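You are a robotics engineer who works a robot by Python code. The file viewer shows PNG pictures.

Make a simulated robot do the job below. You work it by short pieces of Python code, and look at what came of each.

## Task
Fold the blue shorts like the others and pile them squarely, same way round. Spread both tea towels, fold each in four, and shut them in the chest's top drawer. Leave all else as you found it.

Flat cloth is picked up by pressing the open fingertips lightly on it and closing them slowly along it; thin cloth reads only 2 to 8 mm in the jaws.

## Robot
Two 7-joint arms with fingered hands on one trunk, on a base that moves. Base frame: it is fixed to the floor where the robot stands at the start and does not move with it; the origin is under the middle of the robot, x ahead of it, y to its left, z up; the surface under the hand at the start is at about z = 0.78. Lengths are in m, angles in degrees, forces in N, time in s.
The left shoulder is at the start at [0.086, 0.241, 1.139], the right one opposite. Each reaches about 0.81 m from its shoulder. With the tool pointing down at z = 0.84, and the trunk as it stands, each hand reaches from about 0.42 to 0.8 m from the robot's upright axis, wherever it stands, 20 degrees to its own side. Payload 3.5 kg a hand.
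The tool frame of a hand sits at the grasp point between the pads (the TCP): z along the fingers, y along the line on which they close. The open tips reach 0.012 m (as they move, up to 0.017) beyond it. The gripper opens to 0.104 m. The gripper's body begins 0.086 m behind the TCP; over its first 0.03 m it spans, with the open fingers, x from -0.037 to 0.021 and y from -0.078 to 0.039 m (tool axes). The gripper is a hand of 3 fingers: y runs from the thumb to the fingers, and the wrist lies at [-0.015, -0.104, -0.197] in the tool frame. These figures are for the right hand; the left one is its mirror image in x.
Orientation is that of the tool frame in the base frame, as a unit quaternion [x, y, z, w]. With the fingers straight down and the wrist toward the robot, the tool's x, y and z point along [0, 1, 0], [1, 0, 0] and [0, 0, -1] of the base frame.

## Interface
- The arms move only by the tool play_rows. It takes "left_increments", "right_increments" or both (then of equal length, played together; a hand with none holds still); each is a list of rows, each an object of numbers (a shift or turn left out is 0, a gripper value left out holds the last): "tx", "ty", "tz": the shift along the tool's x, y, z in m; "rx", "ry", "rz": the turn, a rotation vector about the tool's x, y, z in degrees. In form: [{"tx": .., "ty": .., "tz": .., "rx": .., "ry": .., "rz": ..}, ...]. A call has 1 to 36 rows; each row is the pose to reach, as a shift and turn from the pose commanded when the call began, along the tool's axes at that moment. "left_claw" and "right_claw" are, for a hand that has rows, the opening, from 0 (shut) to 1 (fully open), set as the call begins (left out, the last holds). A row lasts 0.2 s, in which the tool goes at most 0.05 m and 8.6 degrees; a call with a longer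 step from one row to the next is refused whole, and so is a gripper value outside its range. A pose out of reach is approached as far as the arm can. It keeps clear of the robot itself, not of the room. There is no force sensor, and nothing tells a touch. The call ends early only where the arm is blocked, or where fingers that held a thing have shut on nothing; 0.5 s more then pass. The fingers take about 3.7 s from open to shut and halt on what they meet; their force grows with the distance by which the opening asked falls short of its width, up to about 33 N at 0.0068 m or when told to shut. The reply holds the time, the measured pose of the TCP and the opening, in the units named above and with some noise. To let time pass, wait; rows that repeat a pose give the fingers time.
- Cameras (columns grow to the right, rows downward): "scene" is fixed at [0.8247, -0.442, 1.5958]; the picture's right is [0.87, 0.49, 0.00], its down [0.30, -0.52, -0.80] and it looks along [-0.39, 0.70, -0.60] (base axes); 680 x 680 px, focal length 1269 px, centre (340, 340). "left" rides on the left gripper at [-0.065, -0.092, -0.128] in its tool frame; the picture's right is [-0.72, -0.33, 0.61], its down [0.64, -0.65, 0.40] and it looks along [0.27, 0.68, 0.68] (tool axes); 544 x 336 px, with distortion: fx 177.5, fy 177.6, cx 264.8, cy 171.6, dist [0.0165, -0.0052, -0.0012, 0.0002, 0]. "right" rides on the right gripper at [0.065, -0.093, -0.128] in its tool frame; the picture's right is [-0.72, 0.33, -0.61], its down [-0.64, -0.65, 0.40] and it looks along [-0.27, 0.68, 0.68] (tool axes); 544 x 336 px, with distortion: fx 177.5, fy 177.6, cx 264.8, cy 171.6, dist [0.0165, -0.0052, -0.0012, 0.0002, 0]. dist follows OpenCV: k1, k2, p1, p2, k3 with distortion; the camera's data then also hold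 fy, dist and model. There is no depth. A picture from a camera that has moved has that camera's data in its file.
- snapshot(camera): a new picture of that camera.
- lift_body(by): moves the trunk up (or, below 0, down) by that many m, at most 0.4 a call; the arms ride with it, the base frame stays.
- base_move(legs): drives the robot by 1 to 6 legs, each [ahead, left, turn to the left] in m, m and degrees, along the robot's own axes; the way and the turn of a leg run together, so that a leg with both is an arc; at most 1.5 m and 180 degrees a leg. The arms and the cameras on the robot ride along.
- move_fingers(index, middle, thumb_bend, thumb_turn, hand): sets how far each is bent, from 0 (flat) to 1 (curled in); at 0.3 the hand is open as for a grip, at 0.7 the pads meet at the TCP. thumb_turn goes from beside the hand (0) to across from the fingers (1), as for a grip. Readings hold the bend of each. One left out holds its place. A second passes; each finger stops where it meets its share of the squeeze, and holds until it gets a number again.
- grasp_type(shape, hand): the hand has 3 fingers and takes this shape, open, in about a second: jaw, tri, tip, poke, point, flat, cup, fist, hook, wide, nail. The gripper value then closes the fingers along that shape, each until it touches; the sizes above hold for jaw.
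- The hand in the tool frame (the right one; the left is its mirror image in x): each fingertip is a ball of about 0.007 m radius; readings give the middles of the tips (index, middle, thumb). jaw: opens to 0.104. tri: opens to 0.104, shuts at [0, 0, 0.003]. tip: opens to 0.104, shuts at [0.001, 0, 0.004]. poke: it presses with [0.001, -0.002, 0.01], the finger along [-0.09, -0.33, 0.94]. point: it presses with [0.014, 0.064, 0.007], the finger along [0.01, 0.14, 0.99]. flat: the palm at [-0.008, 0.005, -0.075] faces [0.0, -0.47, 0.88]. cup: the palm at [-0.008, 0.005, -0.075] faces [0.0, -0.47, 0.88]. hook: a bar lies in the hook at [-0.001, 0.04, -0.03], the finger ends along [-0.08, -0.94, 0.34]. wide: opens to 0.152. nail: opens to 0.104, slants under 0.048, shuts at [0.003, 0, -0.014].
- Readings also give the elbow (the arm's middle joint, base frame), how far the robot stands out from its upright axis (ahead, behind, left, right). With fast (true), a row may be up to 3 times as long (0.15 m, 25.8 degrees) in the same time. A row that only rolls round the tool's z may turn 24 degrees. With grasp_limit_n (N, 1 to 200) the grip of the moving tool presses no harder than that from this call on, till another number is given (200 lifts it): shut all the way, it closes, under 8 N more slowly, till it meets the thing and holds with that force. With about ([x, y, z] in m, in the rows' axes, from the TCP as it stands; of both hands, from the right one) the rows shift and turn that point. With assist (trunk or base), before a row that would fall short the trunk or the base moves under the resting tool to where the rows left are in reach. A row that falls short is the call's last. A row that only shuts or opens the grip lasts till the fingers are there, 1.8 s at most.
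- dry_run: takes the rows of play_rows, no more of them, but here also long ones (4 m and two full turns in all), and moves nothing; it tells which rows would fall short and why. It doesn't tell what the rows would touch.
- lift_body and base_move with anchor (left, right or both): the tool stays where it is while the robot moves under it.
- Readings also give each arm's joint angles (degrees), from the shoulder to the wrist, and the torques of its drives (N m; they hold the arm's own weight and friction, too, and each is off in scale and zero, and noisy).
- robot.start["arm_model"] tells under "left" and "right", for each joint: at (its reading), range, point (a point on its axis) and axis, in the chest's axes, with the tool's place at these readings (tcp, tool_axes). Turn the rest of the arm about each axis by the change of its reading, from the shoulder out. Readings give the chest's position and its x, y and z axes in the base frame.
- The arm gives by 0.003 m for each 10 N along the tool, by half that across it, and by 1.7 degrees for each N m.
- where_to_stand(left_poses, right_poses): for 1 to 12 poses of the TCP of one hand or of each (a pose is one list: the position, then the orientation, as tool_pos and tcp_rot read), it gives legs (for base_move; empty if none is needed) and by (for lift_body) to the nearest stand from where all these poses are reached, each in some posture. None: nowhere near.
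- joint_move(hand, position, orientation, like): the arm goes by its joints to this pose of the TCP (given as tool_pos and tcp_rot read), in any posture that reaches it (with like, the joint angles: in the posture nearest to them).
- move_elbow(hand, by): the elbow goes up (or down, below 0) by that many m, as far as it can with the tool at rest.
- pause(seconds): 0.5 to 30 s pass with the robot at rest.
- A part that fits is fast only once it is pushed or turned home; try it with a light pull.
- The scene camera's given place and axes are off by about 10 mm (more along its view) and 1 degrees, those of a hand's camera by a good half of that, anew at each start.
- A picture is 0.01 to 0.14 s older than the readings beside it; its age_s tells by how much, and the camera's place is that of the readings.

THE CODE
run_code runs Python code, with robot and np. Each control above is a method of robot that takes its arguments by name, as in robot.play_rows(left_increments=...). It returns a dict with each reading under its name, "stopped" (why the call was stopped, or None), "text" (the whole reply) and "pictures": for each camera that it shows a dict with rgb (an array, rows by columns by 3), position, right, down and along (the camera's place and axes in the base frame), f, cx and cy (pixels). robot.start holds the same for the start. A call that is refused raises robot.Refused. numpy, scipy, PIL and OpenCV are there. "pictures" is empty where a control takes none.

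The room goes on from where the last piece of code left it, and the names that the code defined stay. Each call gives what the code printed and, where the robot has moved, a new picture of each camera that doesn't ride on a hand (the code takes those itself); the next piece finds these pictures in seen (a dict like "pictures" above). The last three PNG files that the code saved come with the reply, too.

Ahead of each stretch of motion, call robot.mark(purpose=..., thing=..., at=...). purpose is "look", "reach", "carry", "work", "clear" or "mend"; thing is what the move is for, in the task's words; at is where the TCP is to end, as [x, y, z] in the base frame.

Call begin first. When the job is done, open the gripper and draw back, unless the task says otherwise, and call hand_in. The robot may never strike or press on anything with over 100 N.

Request:
begin()

```text
The code runs in /workdir/runs/start0.
clock: 0.0
left_tool_pos: [0.3561, 0.4376, 0.9298]
left_tcp_rot: [0.707, 0.707, 0.0, 0.0]
left_grip_width: 0.1035
left_shape: jaw
left_bend: [0.3, 0.3, 0.3, 0.97]
left_fingertips: [[-0.006, 0.0572, 0.0028], [0.0114, 0.0589, 0.0046], [-0.0006, -0.0593, 0.0014]]
left_joint angles: [-17.7, 50.3, 51.0, 136.4, 65.4, -88.4, 12.4]
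left_joint torques: [2.13, 8.13, 4.5, 1.9, -0.15, 0.62, -0.02]
left_elbow: [0.019, 0.487, 0.976]
right_tool_pos: [0.4087, 0.0246, 1.0038]
right_tcp_rot: [0.707, 0.707, 0.0, -0.001]
right_grip_width: 0.1035
right_shape: jaw
right_bend: [0.3, 0.3, 0.3, 0.97]
right_fingertips: [[0.006, 0.0574, 0.003], [-0.0103, 0.0595, 0.0038], [-0.0001, -0.0599, 0.0019]]
right_joint angles: [116.9, 9.2, -90.4, 120.6, -109.5, 97.0, -69.7]
right_joint torques: [16.35, 1.84, 5.28, -1.17, -0.5, 0.07, 0.03]
right_elbow: [0.376, -0.26, 1.224]
trunk travel left (down, up): [-0.237, 0.517]
robot x, y, heading: [0.0023, -0.002, 0.1]
stands out: [0.48, 0.24, 0.56, 0.32]
chest position: [0.0661, 0.0, 1.1428]
chest axes: [[0.983, 0.0, -0.1836], [0.0, 1.0, 0.0], [0.1836, 0.0, 0.983]]
at 0 s; pictures: scene
```

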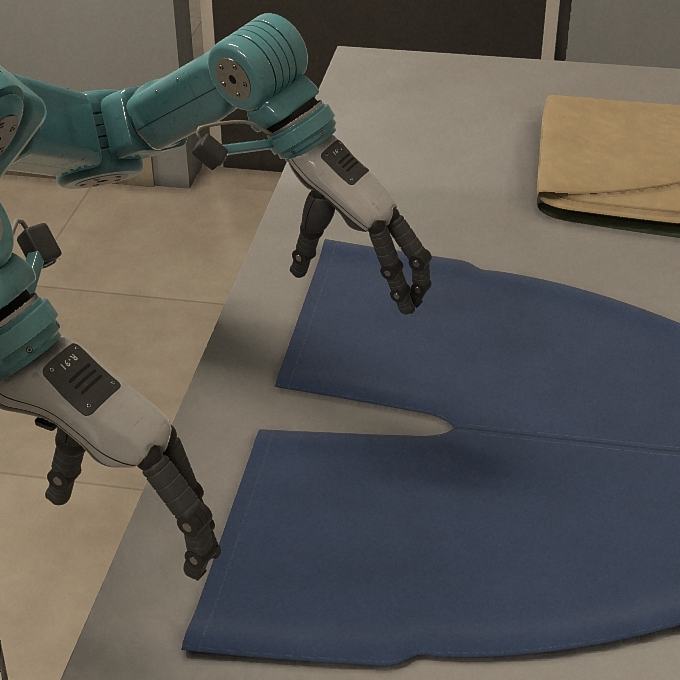

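```python
import json
from PIL import Image
print(robot.start.keys())
print(json.dumps(robot.start['arm_model'],default=str))
for k,v in robot.start['pictures']['scene'].items():
    if k!='rgb': print(k,v)
for c in ['left','right']:
    r=robot.snapshot(camera=c)
    p=r['pictures'][c]
    print({k:v for k,v in p.items() if k!='rgb'})
    Image.fromarray(p['rgb']).resize((1088,672),Image.LANCZOS).save(c+'.png')
print(r['text'])
print([m for m in dir(robot) if not m.startswith('_')])
```

```text
dict_keys(['stopped', 'text', 'clock', 'left_tool_pos', 'left_tcp_rot', 'left_grip_width', 'left_shape', 'left_bend', 'left_fingertips', 'left_joint angles', 'left_joint torques', 'left_elbow', 'right_tool_pos', 'right_tcp_rot', 'right_grip_width', 'right_shape', 'right_bend', 'right_fingertips', 'right_joint angles', 'right_joint torques', 'right_elbow', 'trunk travel left (down, up)', 'robot x, y, heading', 'stands out', 'chest position', 'chest axes', 'pictures', 'arm_model'])
{"left": {"at": [-17.71, 50.31, 51.04, 136.38, 65.38, -88.4, 12.41], "range": [[-66.0, 170.0], [-23.0, 147.0], [-147.0, 147.0], [2.0, 144.0], [-164.0, 164.0], [-115.0, 115.0], [-172.0, 172.0]], "point": [[0.02, 0.1735, 0.0], [0.02, 0.2405, 0.0], [0.0024, 0.3101, -0.055], [-0.0162, 0.4869, -0.1726], [0.0568, 0.4933, -0.1143], [0.1854, 0.4527, 0.0186], [0.226, 0.4527, -0.0186]], "axis": [[0.0, -1.0, 0.0], [0.9526, 0.0, -0.3043], [0.1943, -0.7695, 0.6084], [0.5935, -0.4015, -0.6975], [-0.6794, 0.2145, -0.7017], [-0.1449, -0.9767, -0.1583], [-0.738, 0.0001, 0.6748]], "slides": [false, false, false, false, false, false, false], "tcp": [0.3242, 0.4376, -0.1562], "tool_axes": [[-0.0001, 1.0, -0.0002], [0.9831, 0.0001, 0.1832], [0.1832, -0.0002, -0.9831]]}, "right": {"at": [116.94, 9.2, -90.44, 120.61, -109.49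, 96.97, -69.66], "range": [[-66.0, 170.0], [-23.0, 147.0], [-147.0, 147.0], [2.0, 144.0], [-164.0, 164.0], [-115.0, 115.0], [-172.0, 172.0]], "point": [[0.02, -0.1735, 0.0], [0.02, -0.2405, 0.0], [0.0996, -0.255, 0.0405], [0.2896, -0.2604, 0.1368], [0.2848, -0.167, 0.1335], [0.2237, 0.0093, 0.1011], [0.2643, 0.0093, 0.064]], "axis": [[0.0, -1.0, 0.0], [0.4531, 0.0, -0.8915], [0.88, -0.1599, 0.4472], [-0.452, 0.0075, 0.892], [-0.3225, 0.931, -0.1713], [-0.6332, -0.3467, -0.692], [0.7376, 0.0009, -0.6753]], "slides": [false, false, false, false, false, false, false], "tcp": [0.3624, 0.0246, -0.0737], "tool_axes": [[0.0001, 1.0, 0.0014], [0.9832, -0.0003, 0.1826], [0.1826, 0.0013, -0.9832]]}}
position [ 0.8247 -0.442   1.5958]
right [0.8701 0.4929 0.    ]
down [ 0.296  -0.5225 -0.7996]
along [-0.3941  0.6957 -0.6006]
f 1268.9
cx 340.0
cy 340.0
age_s 0.073
{'position': array([0.2635, 0.3724, 1.0588]), 'right': array([-0.3262, -0.7193, -0.6134]), 'down': array([-0.653 ,  0.6406, -0.404 ]), 'along': array([ 0.6835,  0.2687, -0.6787]), 'f': 177.5, 'cx': 264.8, 'cy': 171.6, 'fy': 177.6, 'dist': array([ 0.0165, -0.0052, -0.0012,  0.0002,  0.    ]), 'model': 'radial', 'age_s': 0.031}
{'position': array([0.3154, 0.0892, 1.1322]), 'right': array([ 0.3266, -0.7201,  0.6123]), 'down': array([-0.6533, -0.6401, -0.4043]), 'along': array([ 0.6829, -0.2679, -0.6795]), 'f': 177.5, 'cx': 264.8, 'cy': 171.6, 'fy': 177.6, 'dist': array([ 0.0165, -0.0052, -0.0012,  0.0002,  0.    ]), 'model': 'radial', 'age_s': 0.047}
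taken
['Refused', 'start']
at 0 s; pictures: left.png, right.png
```

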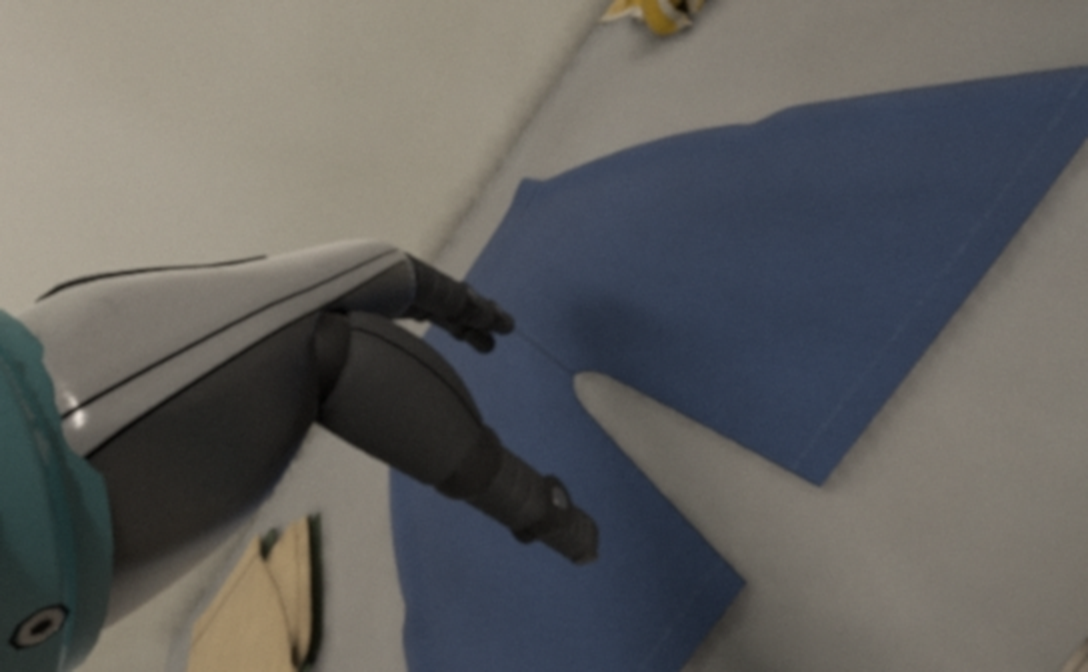

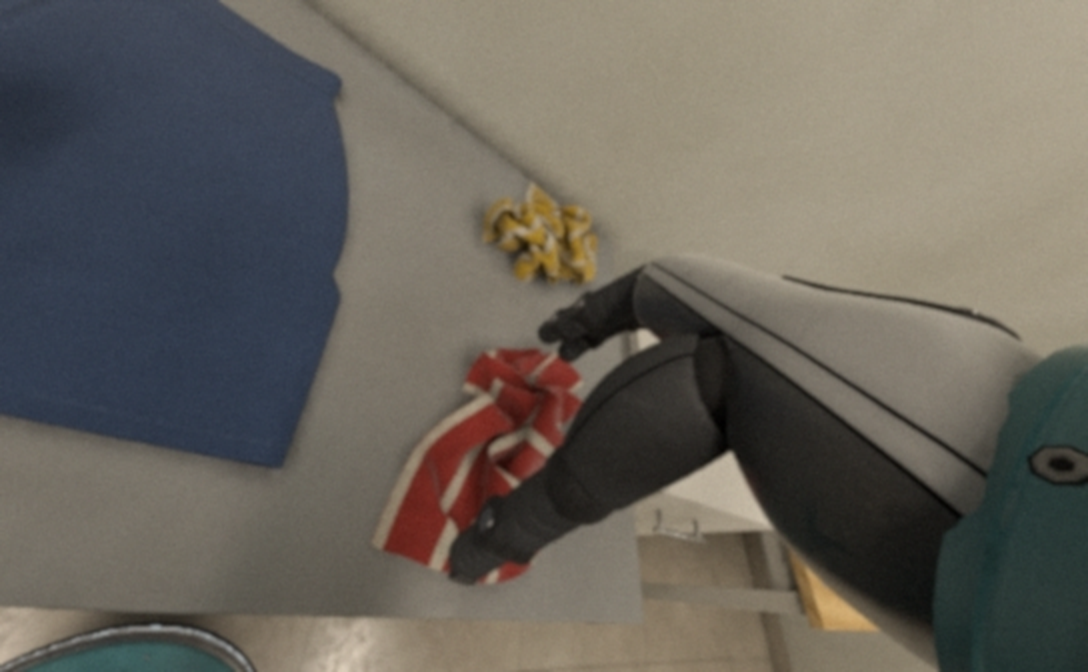

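```python
import cv2
from scipy.spatial.transform import Rotation as R, Slerp
from PIL import ImageDraw
np.set_printoptions(precision=4,suppress=True)
def proj(p,P):
    P=np.asarray(P,float); d=P-p['position']
    x=d@p['right'];y=d@p['down'];z=d@p['along']
    z=np.where(z<1e-3,np.nan,z)
    x=x/z;y=y/z
    if 'dist' in p:
        k1,k2,p1,p2,k3=p['dist'];r2=x*x+y*y
        r2=np.where(r2>4.2,np.nan,r2)
        f=1+k1*r2+k2*r2*r2+k3*r2**3
        x,y=x*f+2*p1*x*y+p2*(r2+2*x*x),y*f+p1*(r2+2*y*y)+2*p2*x*y
    return np.stack([p['f']*x+p['cx'],p.get('fy',p['f'])*y+p['cy']],-1)
def ray(p,u,v):
    if 'dist' in p:
        K=np.array([[p['f'],0,p['cx']],[0,p['fy'],p['cy']],[0,0,1]])
        x,y=cv2.undistortPointsIter(np.array([[[u,v]]],float),K,np.array(p['dist']),None,None,(3,50,1e-9))[0,0]
    else: x,y=(u-p['cx'])/p['f'],(v-p['cy'])/p['f']
    d=p['right']*x+p['down']*y+p['along'];return d/np.linalg.norm(d)
def hit(p,u,v,z=0.78):
    d=ray(p,u,v);return p['position']+d*(z-p['position'][2])/d[2]
def tri(obs):
    A=np.zeros((3,3));b=np.zeros(3)
    for p,u,v in obs:
        d=ray(p,u,v);M=np.eye(3)-np.outer(d,d);A+=M;b+=M@p['position']
    X=np.linalg.solve(A,b)
    return X,[np.round(proj(p,X)-[u,v],1) for p,u,v in obs]
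def ortho(p,xr=(0.2,1.1),yr=(-0.8,1.0),z=0.78,s=600,grid=0.1,gain=1.3,name=None):
    W=int((yr[1]-yr[0])*s);H=int((xr[1]-xr[0])*s)
    yy,xx=np.meshgrid(yr[1]-np.arange(W)/s,xr[1]-np.arange(H)/s)
    uv=np.nan_to_num(proj(p,np.stack([xx,yy,np.full_like(xx,z)],-1)),nan=-10).astype(np.float32)
    im=cv2.remap(p['rgb'],uv[...,0],uv[...,1],cv2.INTER_CUBIC)
    im=Image.fromarray(np.clip(im*gain,0,255).astype(np.uint8));d=ImageDraw.Draw(im,'RGBA')
    if grid:
        for x in np.arange(np.ceil(xr[0]/grid),xr[1]/grid+1e-6)*grid:
            d.line([(0,(xr[1]-x)*s),(W,(xr[1]-x)*s)],fill=(0,255,255,60));d.text((2,(xr[1]-x)*s),'%.2f'%x,fill=(255,255,0))
        for y in np.arange(np.ceil(yr[0]/grid),yr[1]/grid+1e-6)*grid:
            d.line([((yr[1]-y)*s,0),((yr[1]-y)*s,H)],fill=(0,255,255,60));d.text(((yr[1]-y)*s+2,2),'%.2f'%y,fill=(255,255,0))
    if name: im.save(name)
    return im
def snap(c): return robot.snapshot(camera=c)['pictures'][c]
def snapn(c,n=6):
    ps=[snap(c) for i in range(n)];p=dict(ps[-1]);p['rgb']=np.mean([q['rgb'].astype(float) for q in ps],0).round().astype(np.uint8)
    for k in ['position','right','down','along']: p[k]=np.mean([q[k] for q in ps],0)
    return p
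def show(p,name,k=2,box=None,gain=1.2):
    im=Image.fromarray(np.clip(p['rgb']*gain,0,255).astype(np.uint8))
    if box: im=im.crop(box)
    im.resize((int(im.width*k),int(im.height*k)),Image.BICUBIC).save(name)
S0=snapn('scene');L0=snapn('left');R0=snapn('right')
ortho(S0,name='a.png',yr=(-0.2,1.1),xr=(0.1,1.0),s=900);ortho(L0,name='b.png');ortho(R0,name='c.png',yr=(-1.2,0.6),xr=(0,1.1))
```

```text
at 0 s; pictures: a.png, b.png, c.png
```

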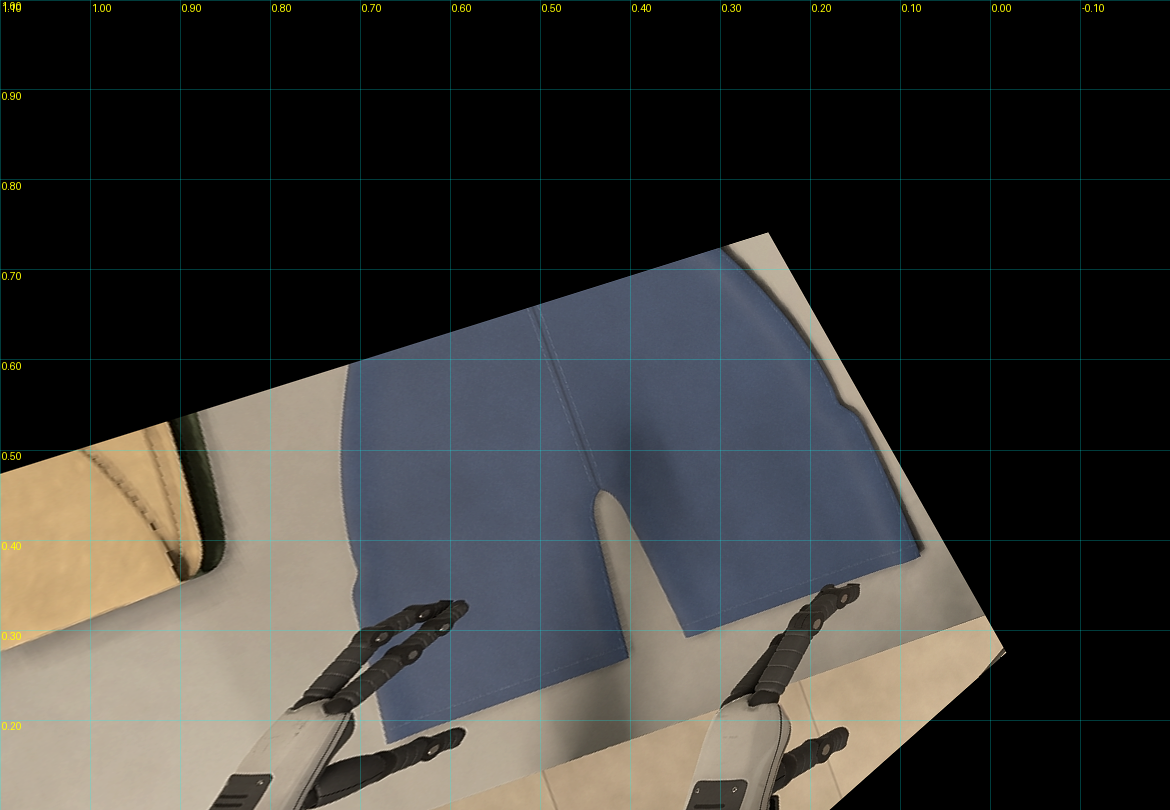

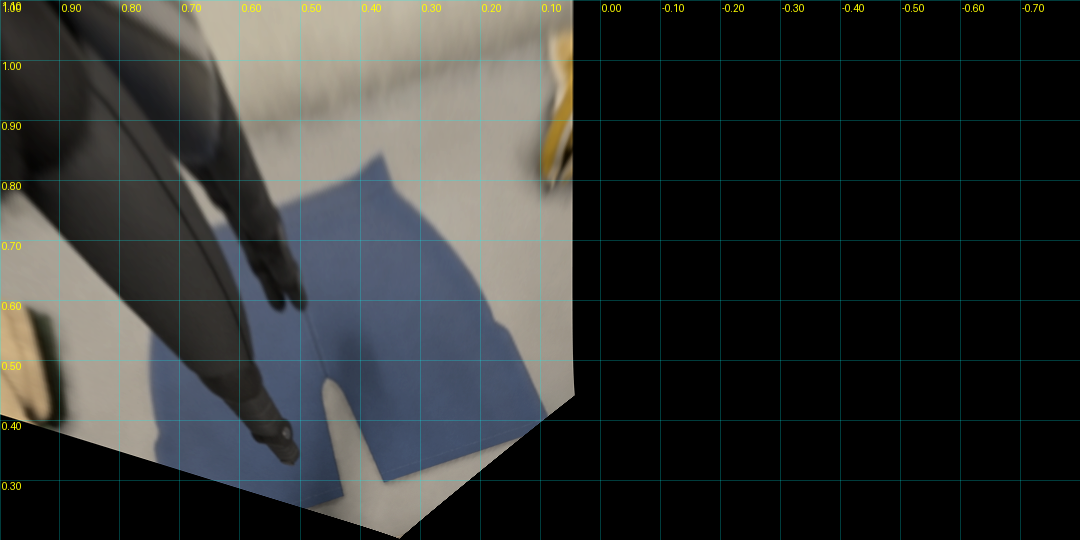

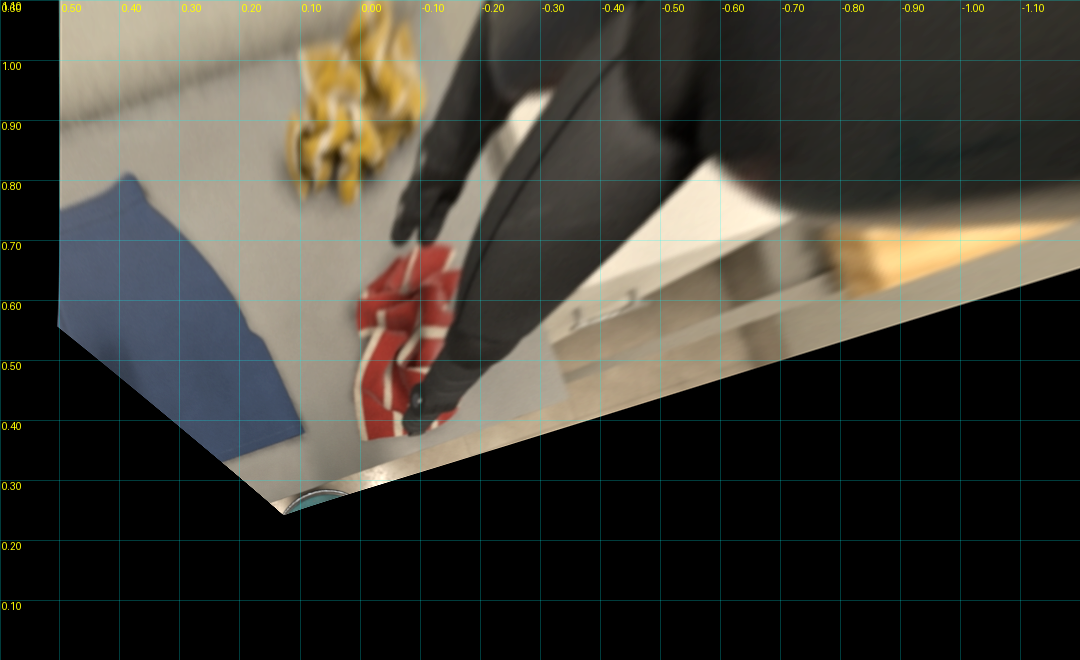

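```python
S0=snapn('scene',16);L0=snapn('left',16);R0=snapn('right',16)
show(S0,'a.png',k=6,box=(510,70,680,260),gain=1.4)
show(L0,'b.png',k=8,box=(70,240,190,336),gain=1.4)
show(R0,'c.png',k=5,box=(170,70,450,336),gain=1.4)
```

```text
at 0 s; pictures: a.png, b.png, c.png
```

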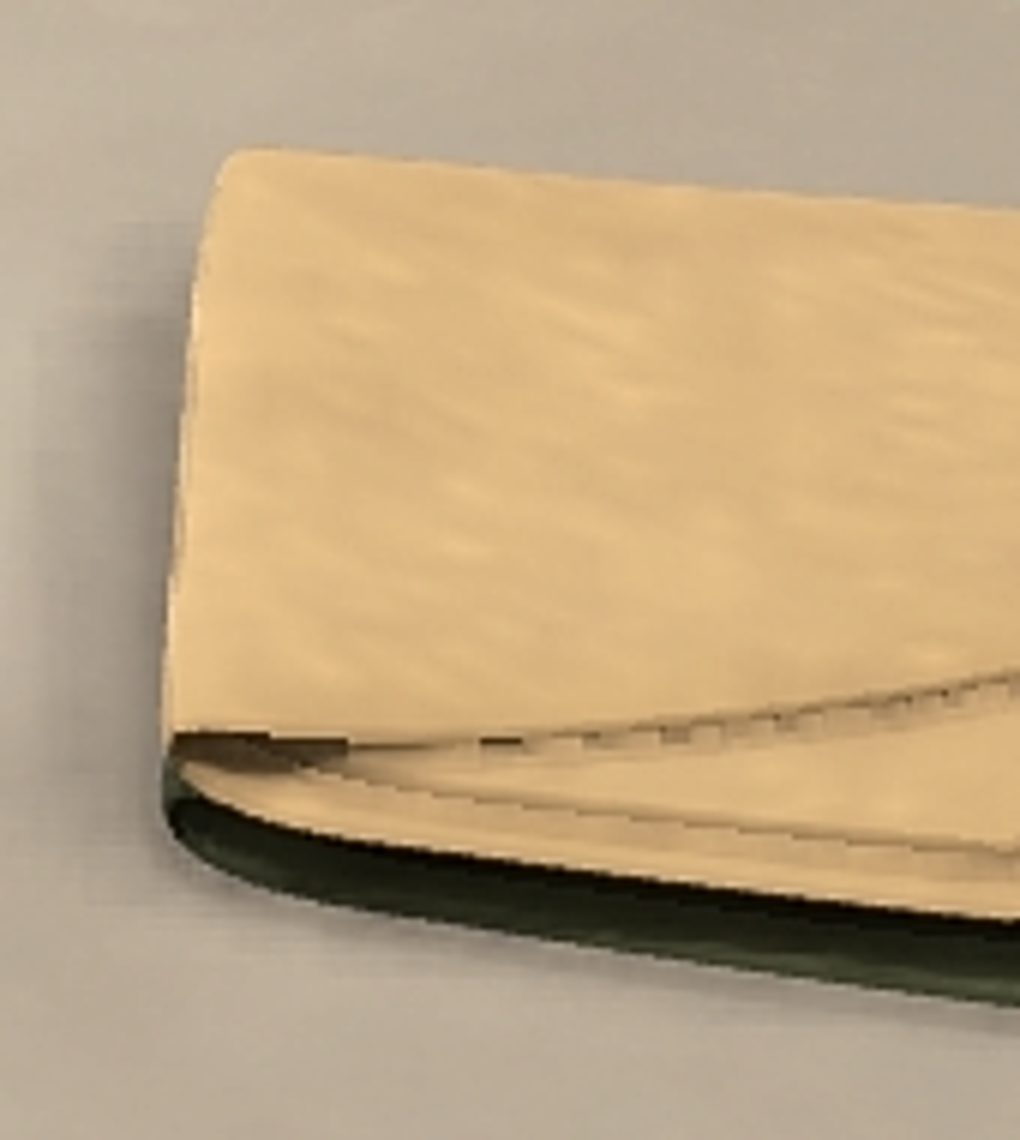

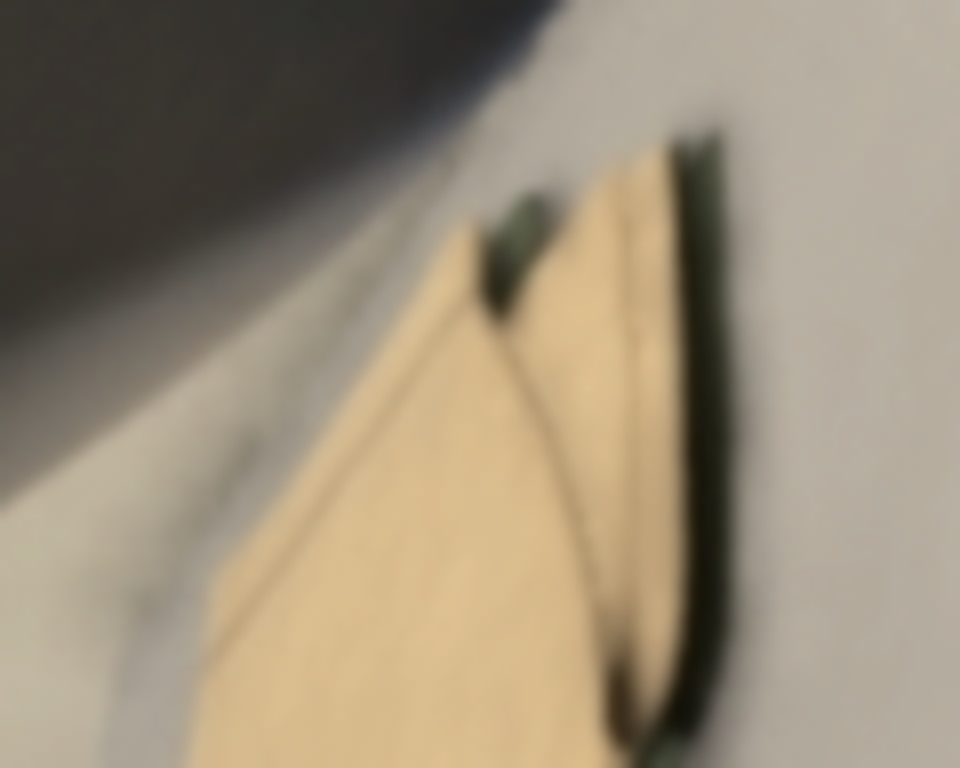

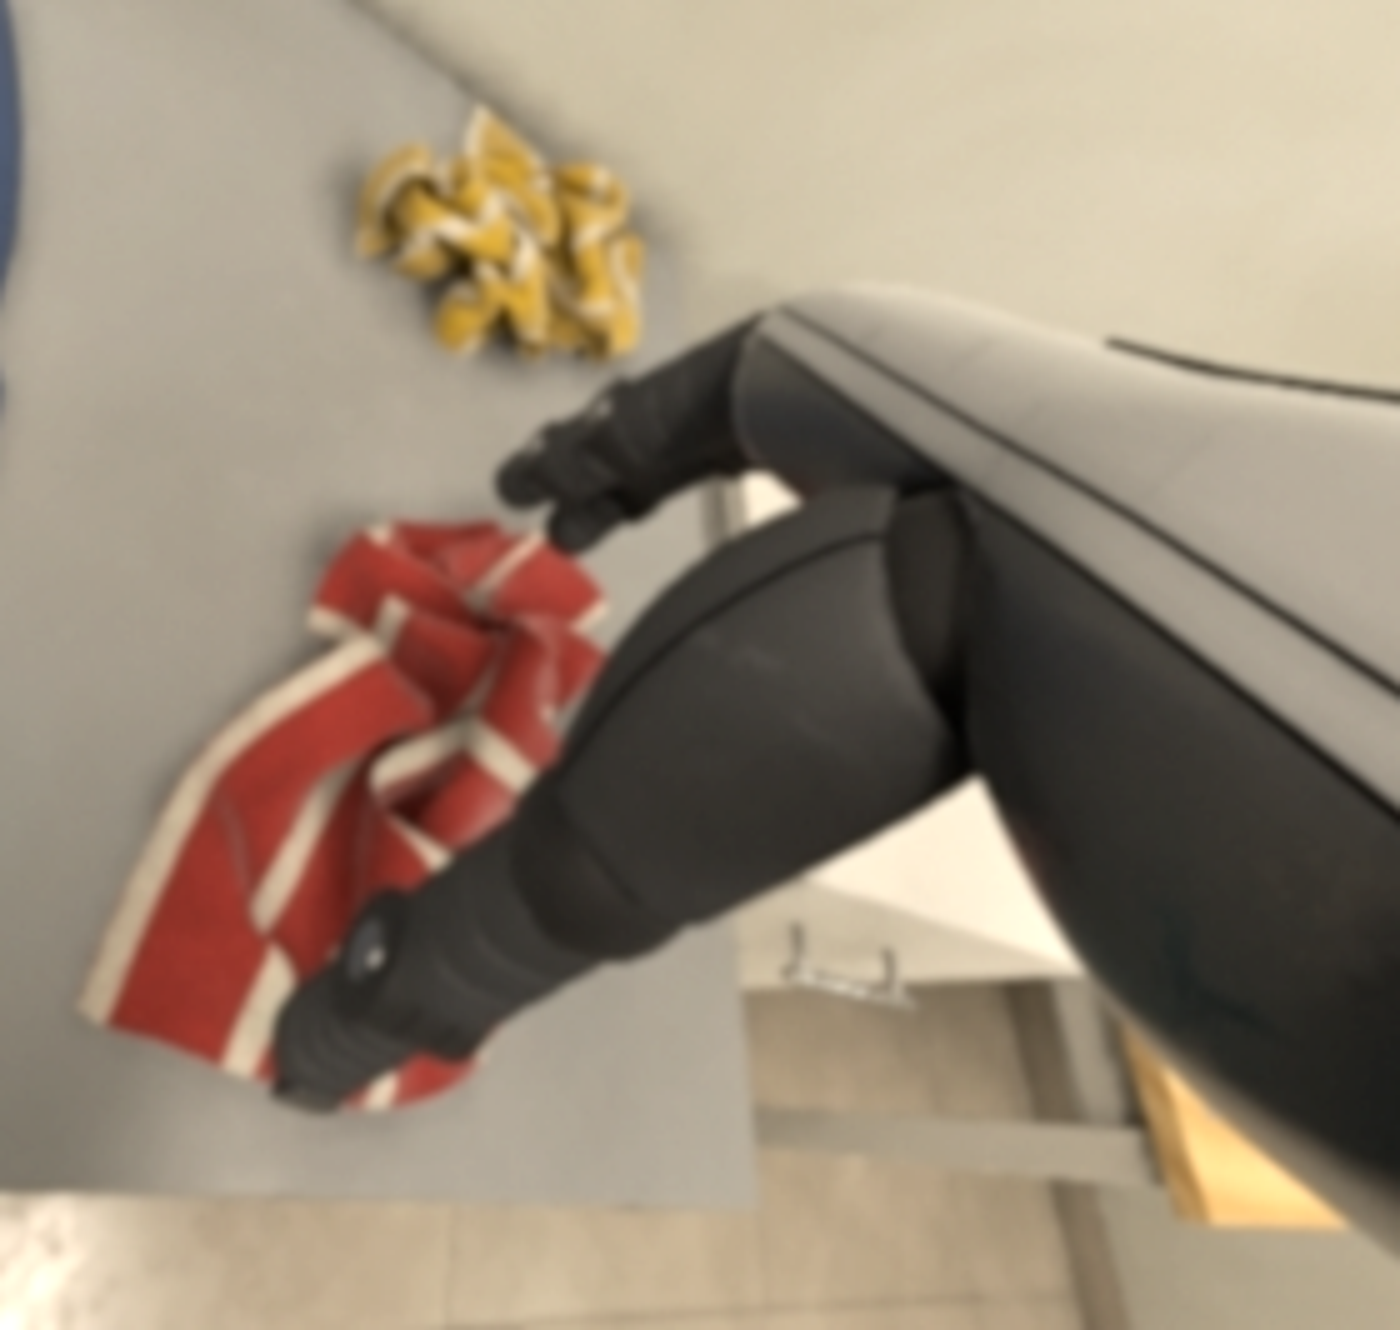

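```python
import time
ST=robot.start
def pose(h,st=None):
    st=st or ST
    return np.array(st[h+'_tool_pos'],float),R.from_quat(st[h+'_tcp_rot'])
def tips(h,st=None):
    st=st or ST;p,r=pose(h,st);return p+r.apply(np.array(st[h+'_fingertips']))
def crop(p,box,k,pts=(),gain=1.8,rad=None,tick=10):
    im=Image.fromarray(np.clip(p['rgb']*gain,0,255).astype(np.uint8)).crop(box)
    im=im.resize((im.width*k,im.height*k),Image.BICUBIC);d=ImageDraw.Draw(im,'RGBA')
    if tick:
        for u in range(-(-box[0]//tick)*tick,box[2],tick):
            x=(u-box[0]+.5)*k;d.line([(x,0),(x,6)],fill='yellow');d.text((x+1,6),str(u),fill='yellow')
        for v in range(-(-box[1]//tick)*tick,box[3],tick):
            y=(v-box[1]+.5)*k;d.line([(0,y),(6,y)],fill='yellow');d.text((8,y-5),str(v),fill='yellow')
    for P in pts:
        u,v=proj(p,P)
        if np.isnan(u): continue
        x,y=(u-box[0]+.5)*k,(v-box[1]+.5)*k
        r=(rad*p['f']/((P-p['position'])@p['along'])*k) if rad else 4
        d.ellipse([x-r,y-r,x+r,y+r],outline='red');d.point((x,y),fill='red')
    return im
def hcat(ims,name=None):
    o=Image.new('RGB',(sum(i.width for i in ims),max(i.height for i in ims)));x=0
    for i in ims:o.paste(i,(x,0));x+=i.width
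    if name:o.save(name)
    return o
T=np.vstack([tips('left'),tips('right')])
print(proj(S0,T))
hcat([crop(S0,(270,230,450,330),4,T,rad=.007,gain=2.5),crop(S0,(30,460,240,600),4,T,rad=.007,gain=2.5)],'a.png')
print(proj(L0,T[:3]),proj(R0,T[3:]))
hcat([crop(L0,(220,130,320,300),6,T[:3],rad=.007,gain=2.2),crop(R0,(210,130,320,300),6,T[3:],rad=.007,gain=2.2)],'b.png')
crop(S0,(170,560,680,680),3,gain=2.0,tick=20).save('c.png')
```

```text
[[418.6723 292.932 ]
 [428.6166 285.7685]
 [312.8975 254.8635]
 [218.7479 528.2034]
 [207.3589 546.1344]
 [ 71.0372 471.7473]]
[[255.7414 165.9147]
 [246.1506 175.    ]
 [296.2006 271.7665]] [[274.1156 164.9464]
 [283.7117 172.9302]
 [234.0154 271.6413]]
at 0 s; pictures: a.png, b.png, c.png
```

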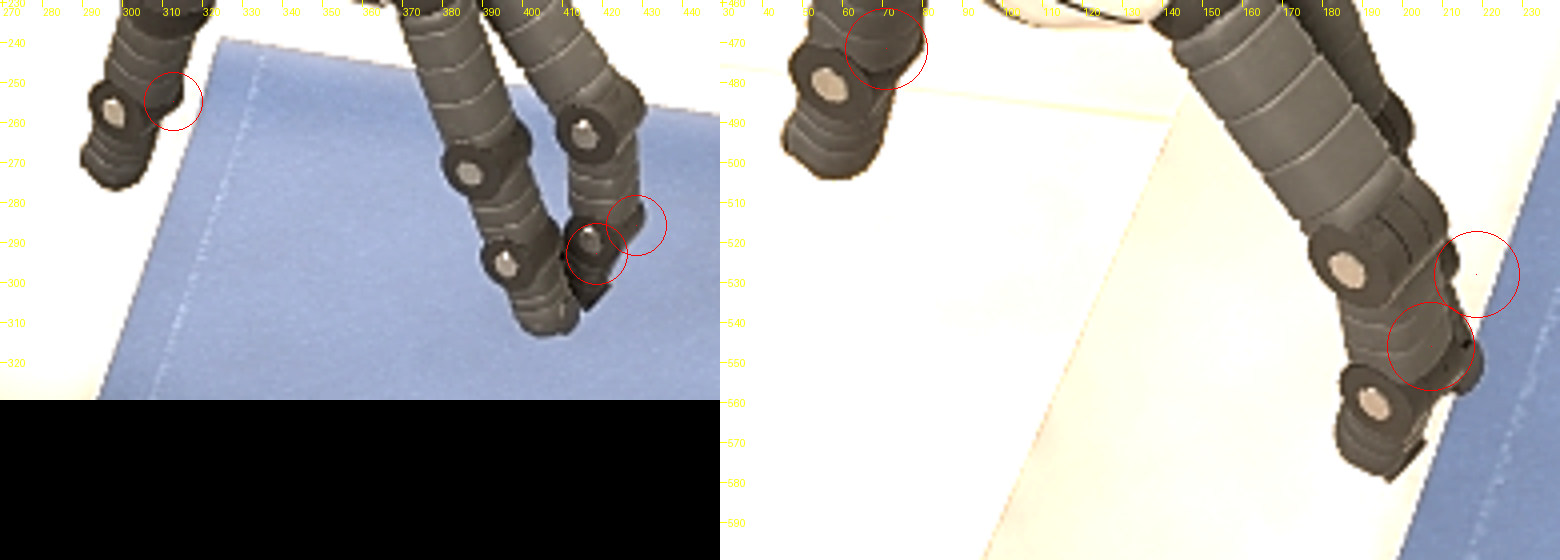

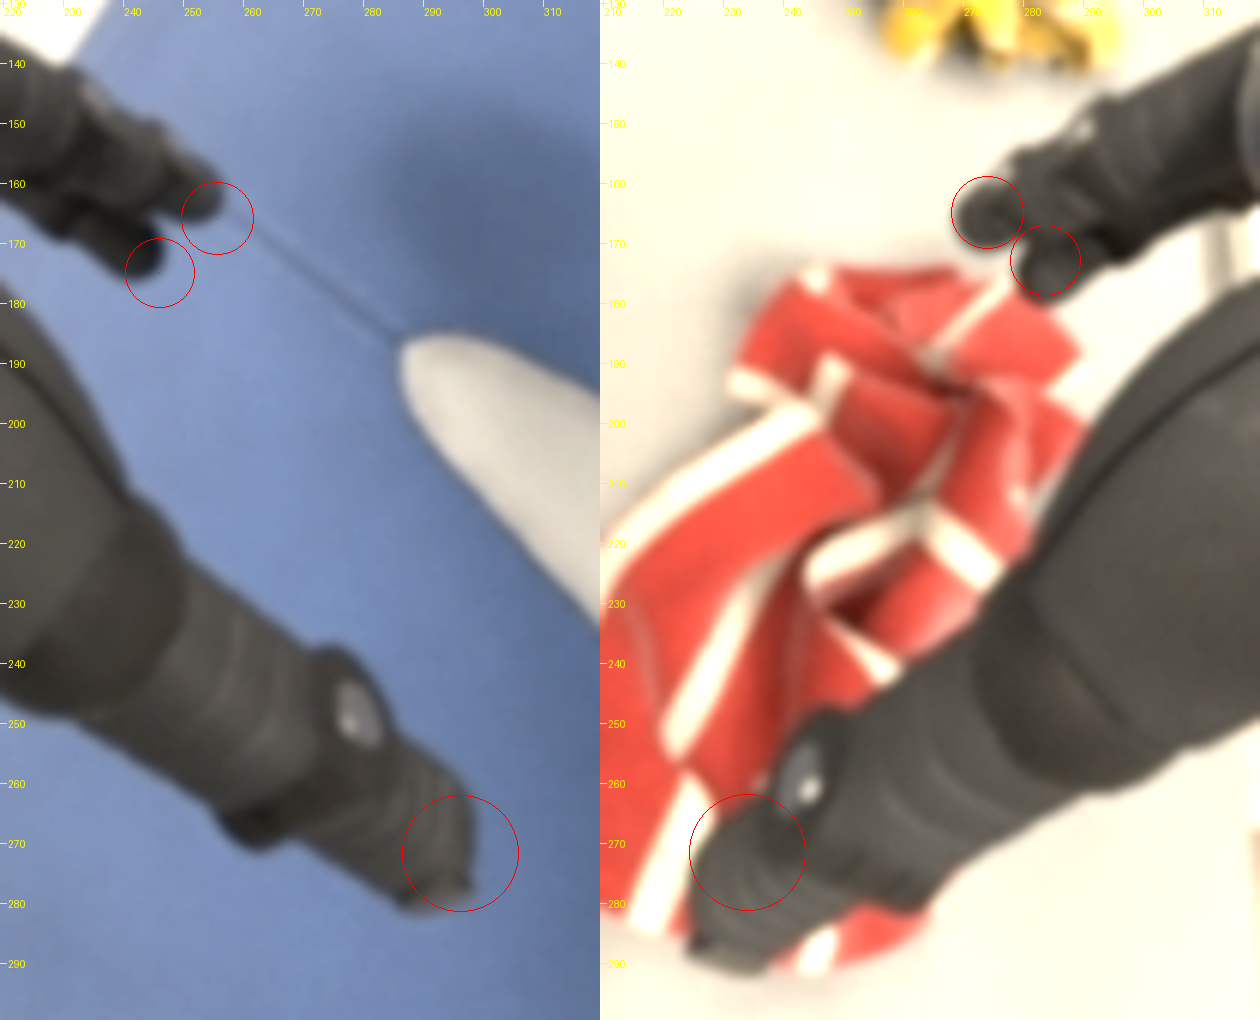

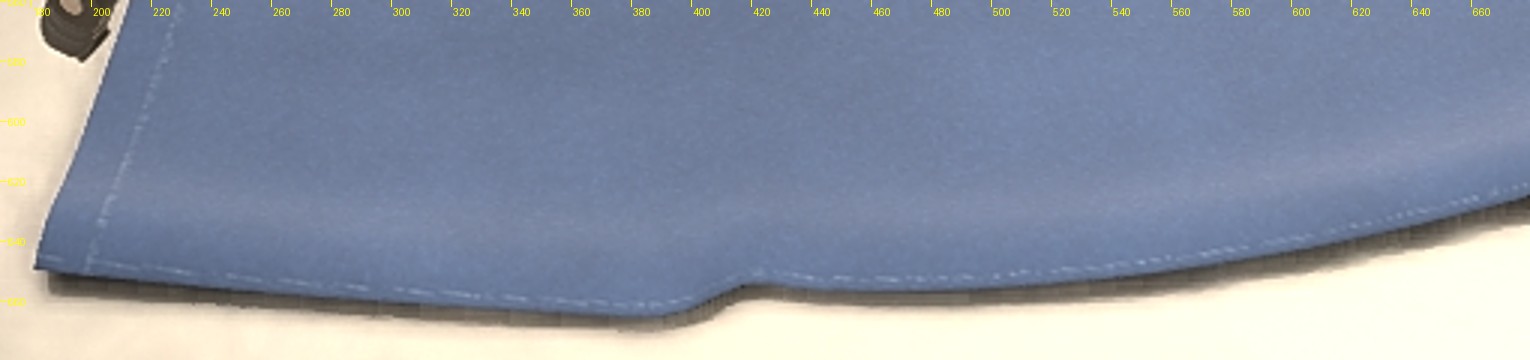

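```python
def multi(items,name,half=12,k=10,gain=1.6,cols=5):
    ims=[crop(p,(int(u)-half,int(v)-half,int(u)+half,int(v)+half),k,gain=gain,tick=5) for p,u,v in items]
    rows=[hcat(ims[i:i+cols]) for i in range(0,len(ims),cols)]
    o=Image.new('RGB',(max(r.width for r in rows),sum(r.height for r in rows)));y=0
    for r in rows:o.paste(r,(0,y));y+=r.height
    o.save(name)
multi([(S0,325,239),(S0,276,386),(S0,259,430),(S0,182,649),(S0,454,428),(S0,338,46),(L0,372,290),(L0,411,243),(L0,287,187),(L0,262,89),(L0,375,62),(R0,141,233),(R0,170,41),(R0,167,137),(S0,420,654),(R0,320,311),(S0,548,95),(S0,539,193),(L0,147,331),(L0,129,268)],'a.png',k=12)
```

```text
at 0 s; pictures: a.png
```

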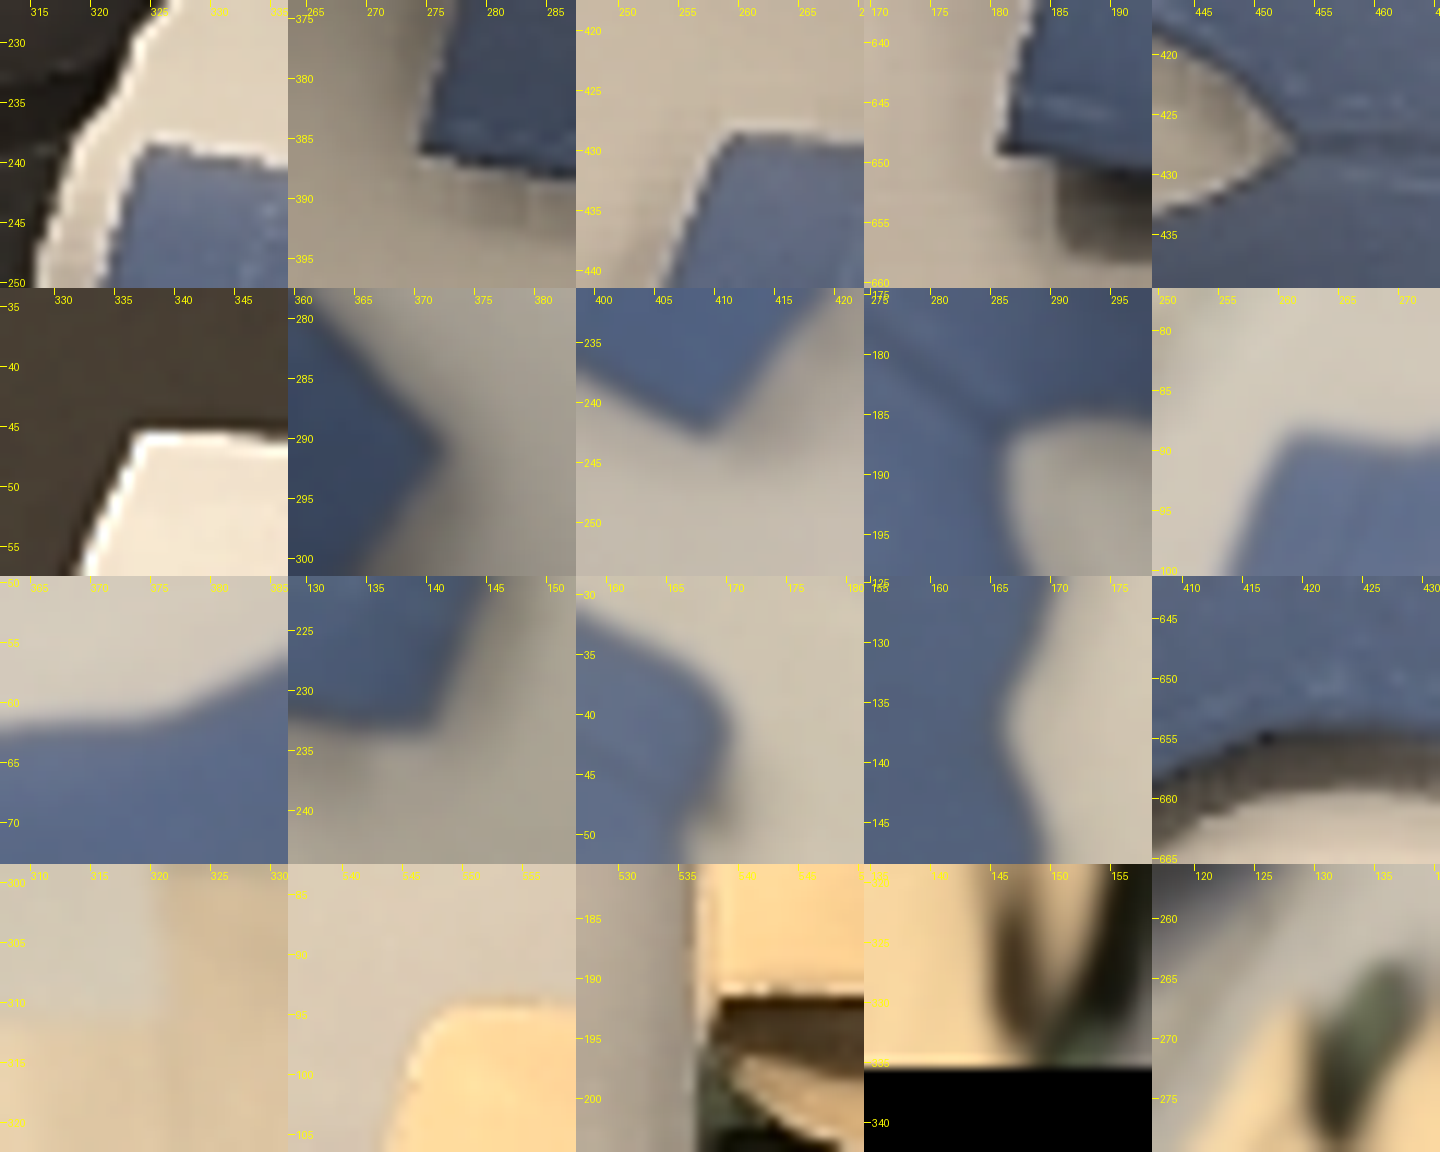

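```python
from scipy.optimize import least_squares
CAL={'scene':np.zeros(6),'left':np.zeros(6),'right':np.zeros(6)}
S0['cam']='scene';L0['cam']='left';R0['cam']='right'
def cor(p,cal=None):
    c=(cal or CAL)[p['cam']]
    M=np.stack([p['right'],p['down'],p['along']],1)
    U,_,Vt=np.linalg.svd(M);M=U@Vt
    M2=M@R.from_rotvec(c[3:]).as_matrix()
    q=dict(p);q['position']=p['position']+M@c[:3];q['right'],q['down'],q['along']=M2.T
    return q
# known-point obs: (pic, P, u,v,sigma)
KN=[(S0,T[0],405.5,306,1.5),(S0,T[1],415,299.5,2),(S0,T[2],297.5,269.5,1.5),(S0,T[3],207.5,548,2.5),(S0,T[4],194,567.5,2),(S0,T[5],57.5,493,2),
 (L0,T[0],251.5,161.3,1),(L0,T[1],241.7,170.6,1),(L0,T[2],290,271,3),(R0,T[3],274.5,165.3,1),(R0,T[4],284,174,1),(R0,T[5],233,279,4)]
# shared points on the cloth plane
SH={'Lin':[(S0,274.5,386.3),(L0,372.8,290.8)],'Rin':[(S0,258.7,428.7),(L0,409.3,243.3)],'crotch':[(S0,453.7,427.7),(L0,286.2,186.5)],
 'Rout':[(S0,180.6,649.3),(R0,140.5,233.6)],'notch':[(S0,420,654.5),(L0,376,62),(R0,166,137)]}
FREE={}
def ba(verbose=True):
    global CAL,ZC
    keys=list(SH);fk=list(FREE)
    x0=np.concatenate([CAL['scene'],CAL['left'],CAL['right'],[0.785]]+[hit(cor(SH[k][0][0]),*SH[k][0][1:])[:2] for k in keys]+[tri([(cor(p),u,v) for p,u,v in FREE[k]])[0] for k in fk])
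    def res(x,parts=False):
        cal={'scene':x[:6],'left':x[6:12],'right':x[12:18]};r=[];lab=[]
        r+=[x[:3]/[.01,.01,.02],x[3:6]/np.radians(1),x[6:9]/.004,x[9:12]/np.radians(.7),x[12:15]/.004,x[15:18]/np.radians(.7),[(x[18]-ZPRIOR[0])/ZPRIOR[1]]];lab+=['prior']*7
        for p,P,u,v,s in KN: r.append((proj(cor(p,cal),P)-[u,v])/s);lab.append('kn '+p['cam'])
        for i,k in enumerate(keys):
            P=np.r_[x[19+2*i:21+2*i],x[18]]
            for p,u,v in SH[k]: r.append((proj(cor(p,cal),P)-[u,v])/(1.2 if p['cam']=='scene' else .7));lab.append(k+' '+p['cam'])
        o=19+2*len(keys)
        for i,k in enumerate(fk):
            for p,u,v in FREE[k]: r.append((proj(cor(p,cal),x[o+3*i:o+3*i+3])-[u,v])/(1.2 if p['cam']=='scene' else .7));lab.append(k+' '+p['cam'])
        return list(zip(lab,r)) if parts else np.concatenate(r)
    s=least_squares(res,x0,x_scale=.01,loss='soft_l1',f_scale=2);x=s.x
    CAL={'scene':x[:6],'left':x[6:12],'right':x[12:18]};ZC=x[18]
    if verbose:
        for l,r in res(x,True):print(l,np.round(r,1),end='; ')
    print('\n',{k:(np.round(v[:3]*1000,1),np.round(np.degrees(v[3:]),2)) for k,v in CAL.items()},ZC)
ZPRIOR=(0.787,0.006)
ba()
s=cor(S0)
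E=np.array([hit(s,336.5,45.4),hit(s,62,679),hit(s,679,62),hit(cor(R0),320.7,311.7),hit(cor(R0),180,308.5)]);print(E)
d=E[0]-E[1];print(np.degrees(np.arctan2(-d[0],d[1])));d=E[0]-E[3];print(np.degrees(np.arctan2(-d[0],d[1])));d=E[2]-E[0];print(np.degrees(np.arctan2(d[1],d[0])))
```

```text
prior [-0.  -0.7  0.2]; prior [0.3 0.6 0.5]; prior [0.9 0.9 0.9]; prior [-0.4  0.5 -0.6]; prior [-0.  -0.4  0.4]; prior [-0.1 -0.   1. ]; prior [-0.6]; kn scene [-0.3  0.4]; kn scene [ 0.  -0.1]; kn scene [ 0.7 -0.3]; kn scene [-0.5  0.2]; kn scene [ 0.5 -0.3]; kn scene [-0.4 -0.2]; kn left [0.1 0.4]; kn left [0.2 0.4]; kn left [ 0.1 -0.9]; kn right [-0.2  0.6]; kn right [ 0.  -0.2]; kn right [ 0.5 -0.9]; Lin scene [-0.4 -0.1]; Lin left [-0.2 -0.1]; Rin scene [ 0.3 -0.1]; Rin left [0.2 0. ]; crotch scene [-0.   0.4]; crotch left [-0.1  0.3]; Rout scene [0.2 0.6]; Rout right [-0.4  0.1]; notch scene [-0.2 -0.6]; notch left [-0.  -0.2]; notch right [ 0.6 -0.2]; 
 {'scene': (array([-0.2, -7.1,  4.7]), array([0.31, 0.62, 0.52])), 'left': (array([3.4, 3.5, 3.6]), array([-0.3 ,  0.34, -0.43])), 'right': (array([-0.1, -1.6,  1.7]), array([-0.08, -0.01,  0.72]))} 0.7836069051611111
[[-0.0883  1.2105  0.78  ]
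 [ 0.3136  0.0282  0.78  ]
 [ 0.4028  1.4079  0.78  ]
 [ 0.4324 -0.3388  0.78  ]
 [ 0.3249 -0.0216  0.78  ]]
18.77601239378821
18.57651088171904
21.890319463585712
at 0 s; pictures: none, as the robot has not moved
```

```python
TH=18.7;RT=R.from_euler('z',TH,degrees=True)
def W(P): return RT.apply(np.asarray(P,float))
def Tt(P): return RT.inv().apply(np.asarray(P,float))
def tp(p):
    q=cor(p)
    for k in ['position','right','down','along']: q[k]=Tt(q[k])
    return q
_snapn=snapn
def pic(c,n=6):
    p=_snapn(c,n);p['cam']=c;return p
print(Tt(E))
s,l,r=tp(S0),tp(L0),tp(R0)
ortho(s,name='a.png',yr=(-0.15,1.25),xr=(0.25,1.05),s=1000,z=0.784,grid=.05);
a=ortho(l,yr=(-0.55,1.25),xr=(0.25,1.05),s=800,z=0.784);b=ortho(r,yr=(-0.55,1.25),xr=(0.25,1.05),s=800,z=0.784);a.save('b.png');b.save('c.png')
for n,(u,v) in dict(Lout=(324.3,238.3),Lin=(274.5,386.3),Rin=(258.7,428.7),Rout=(180.6,649.3),crotch=(453.7,427.7),seam=(679,450)).items(): print(n,hit(s,u,v,.784))
print('waistR',hit(l,260.7,88,.786),hit(r,170.5,39,.786))
print('pile',tri([(s,538,193),(l,146.5,333)]))
```

```text
[[ 0.3044  1.1749  0.78  ]
 [ 0.3061 -0.0739  0.78  ]
 [ 0.8329  1.2044  0.78  ]
 [ 0.3009 -0.4595  0.78  ]
 [ 0.3008 -0.1246  0.78  ]]
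Lout [0.3917 0.6042 0.784 ]
Lin [0.3939 0.3146 0.784 ]
Rin [0.3929 0.2467 0.784 ]
Rout [ 0.3921 -0.0318  0.784 ]
crotch [0.5817 0.2815 0.784 ]
seam [0.799  0.2862 0.784 ]
waistR [0.8889 0.0858 0.786 ] [0.8919 0.0962 0.786 ]
pile (array([0.6401, 0.7147, 0.8054]), [array([-0.2,  2.4]), array([-1.6,  0.8])])
at 0 s; pictures: a.png, b.png, c.png
```

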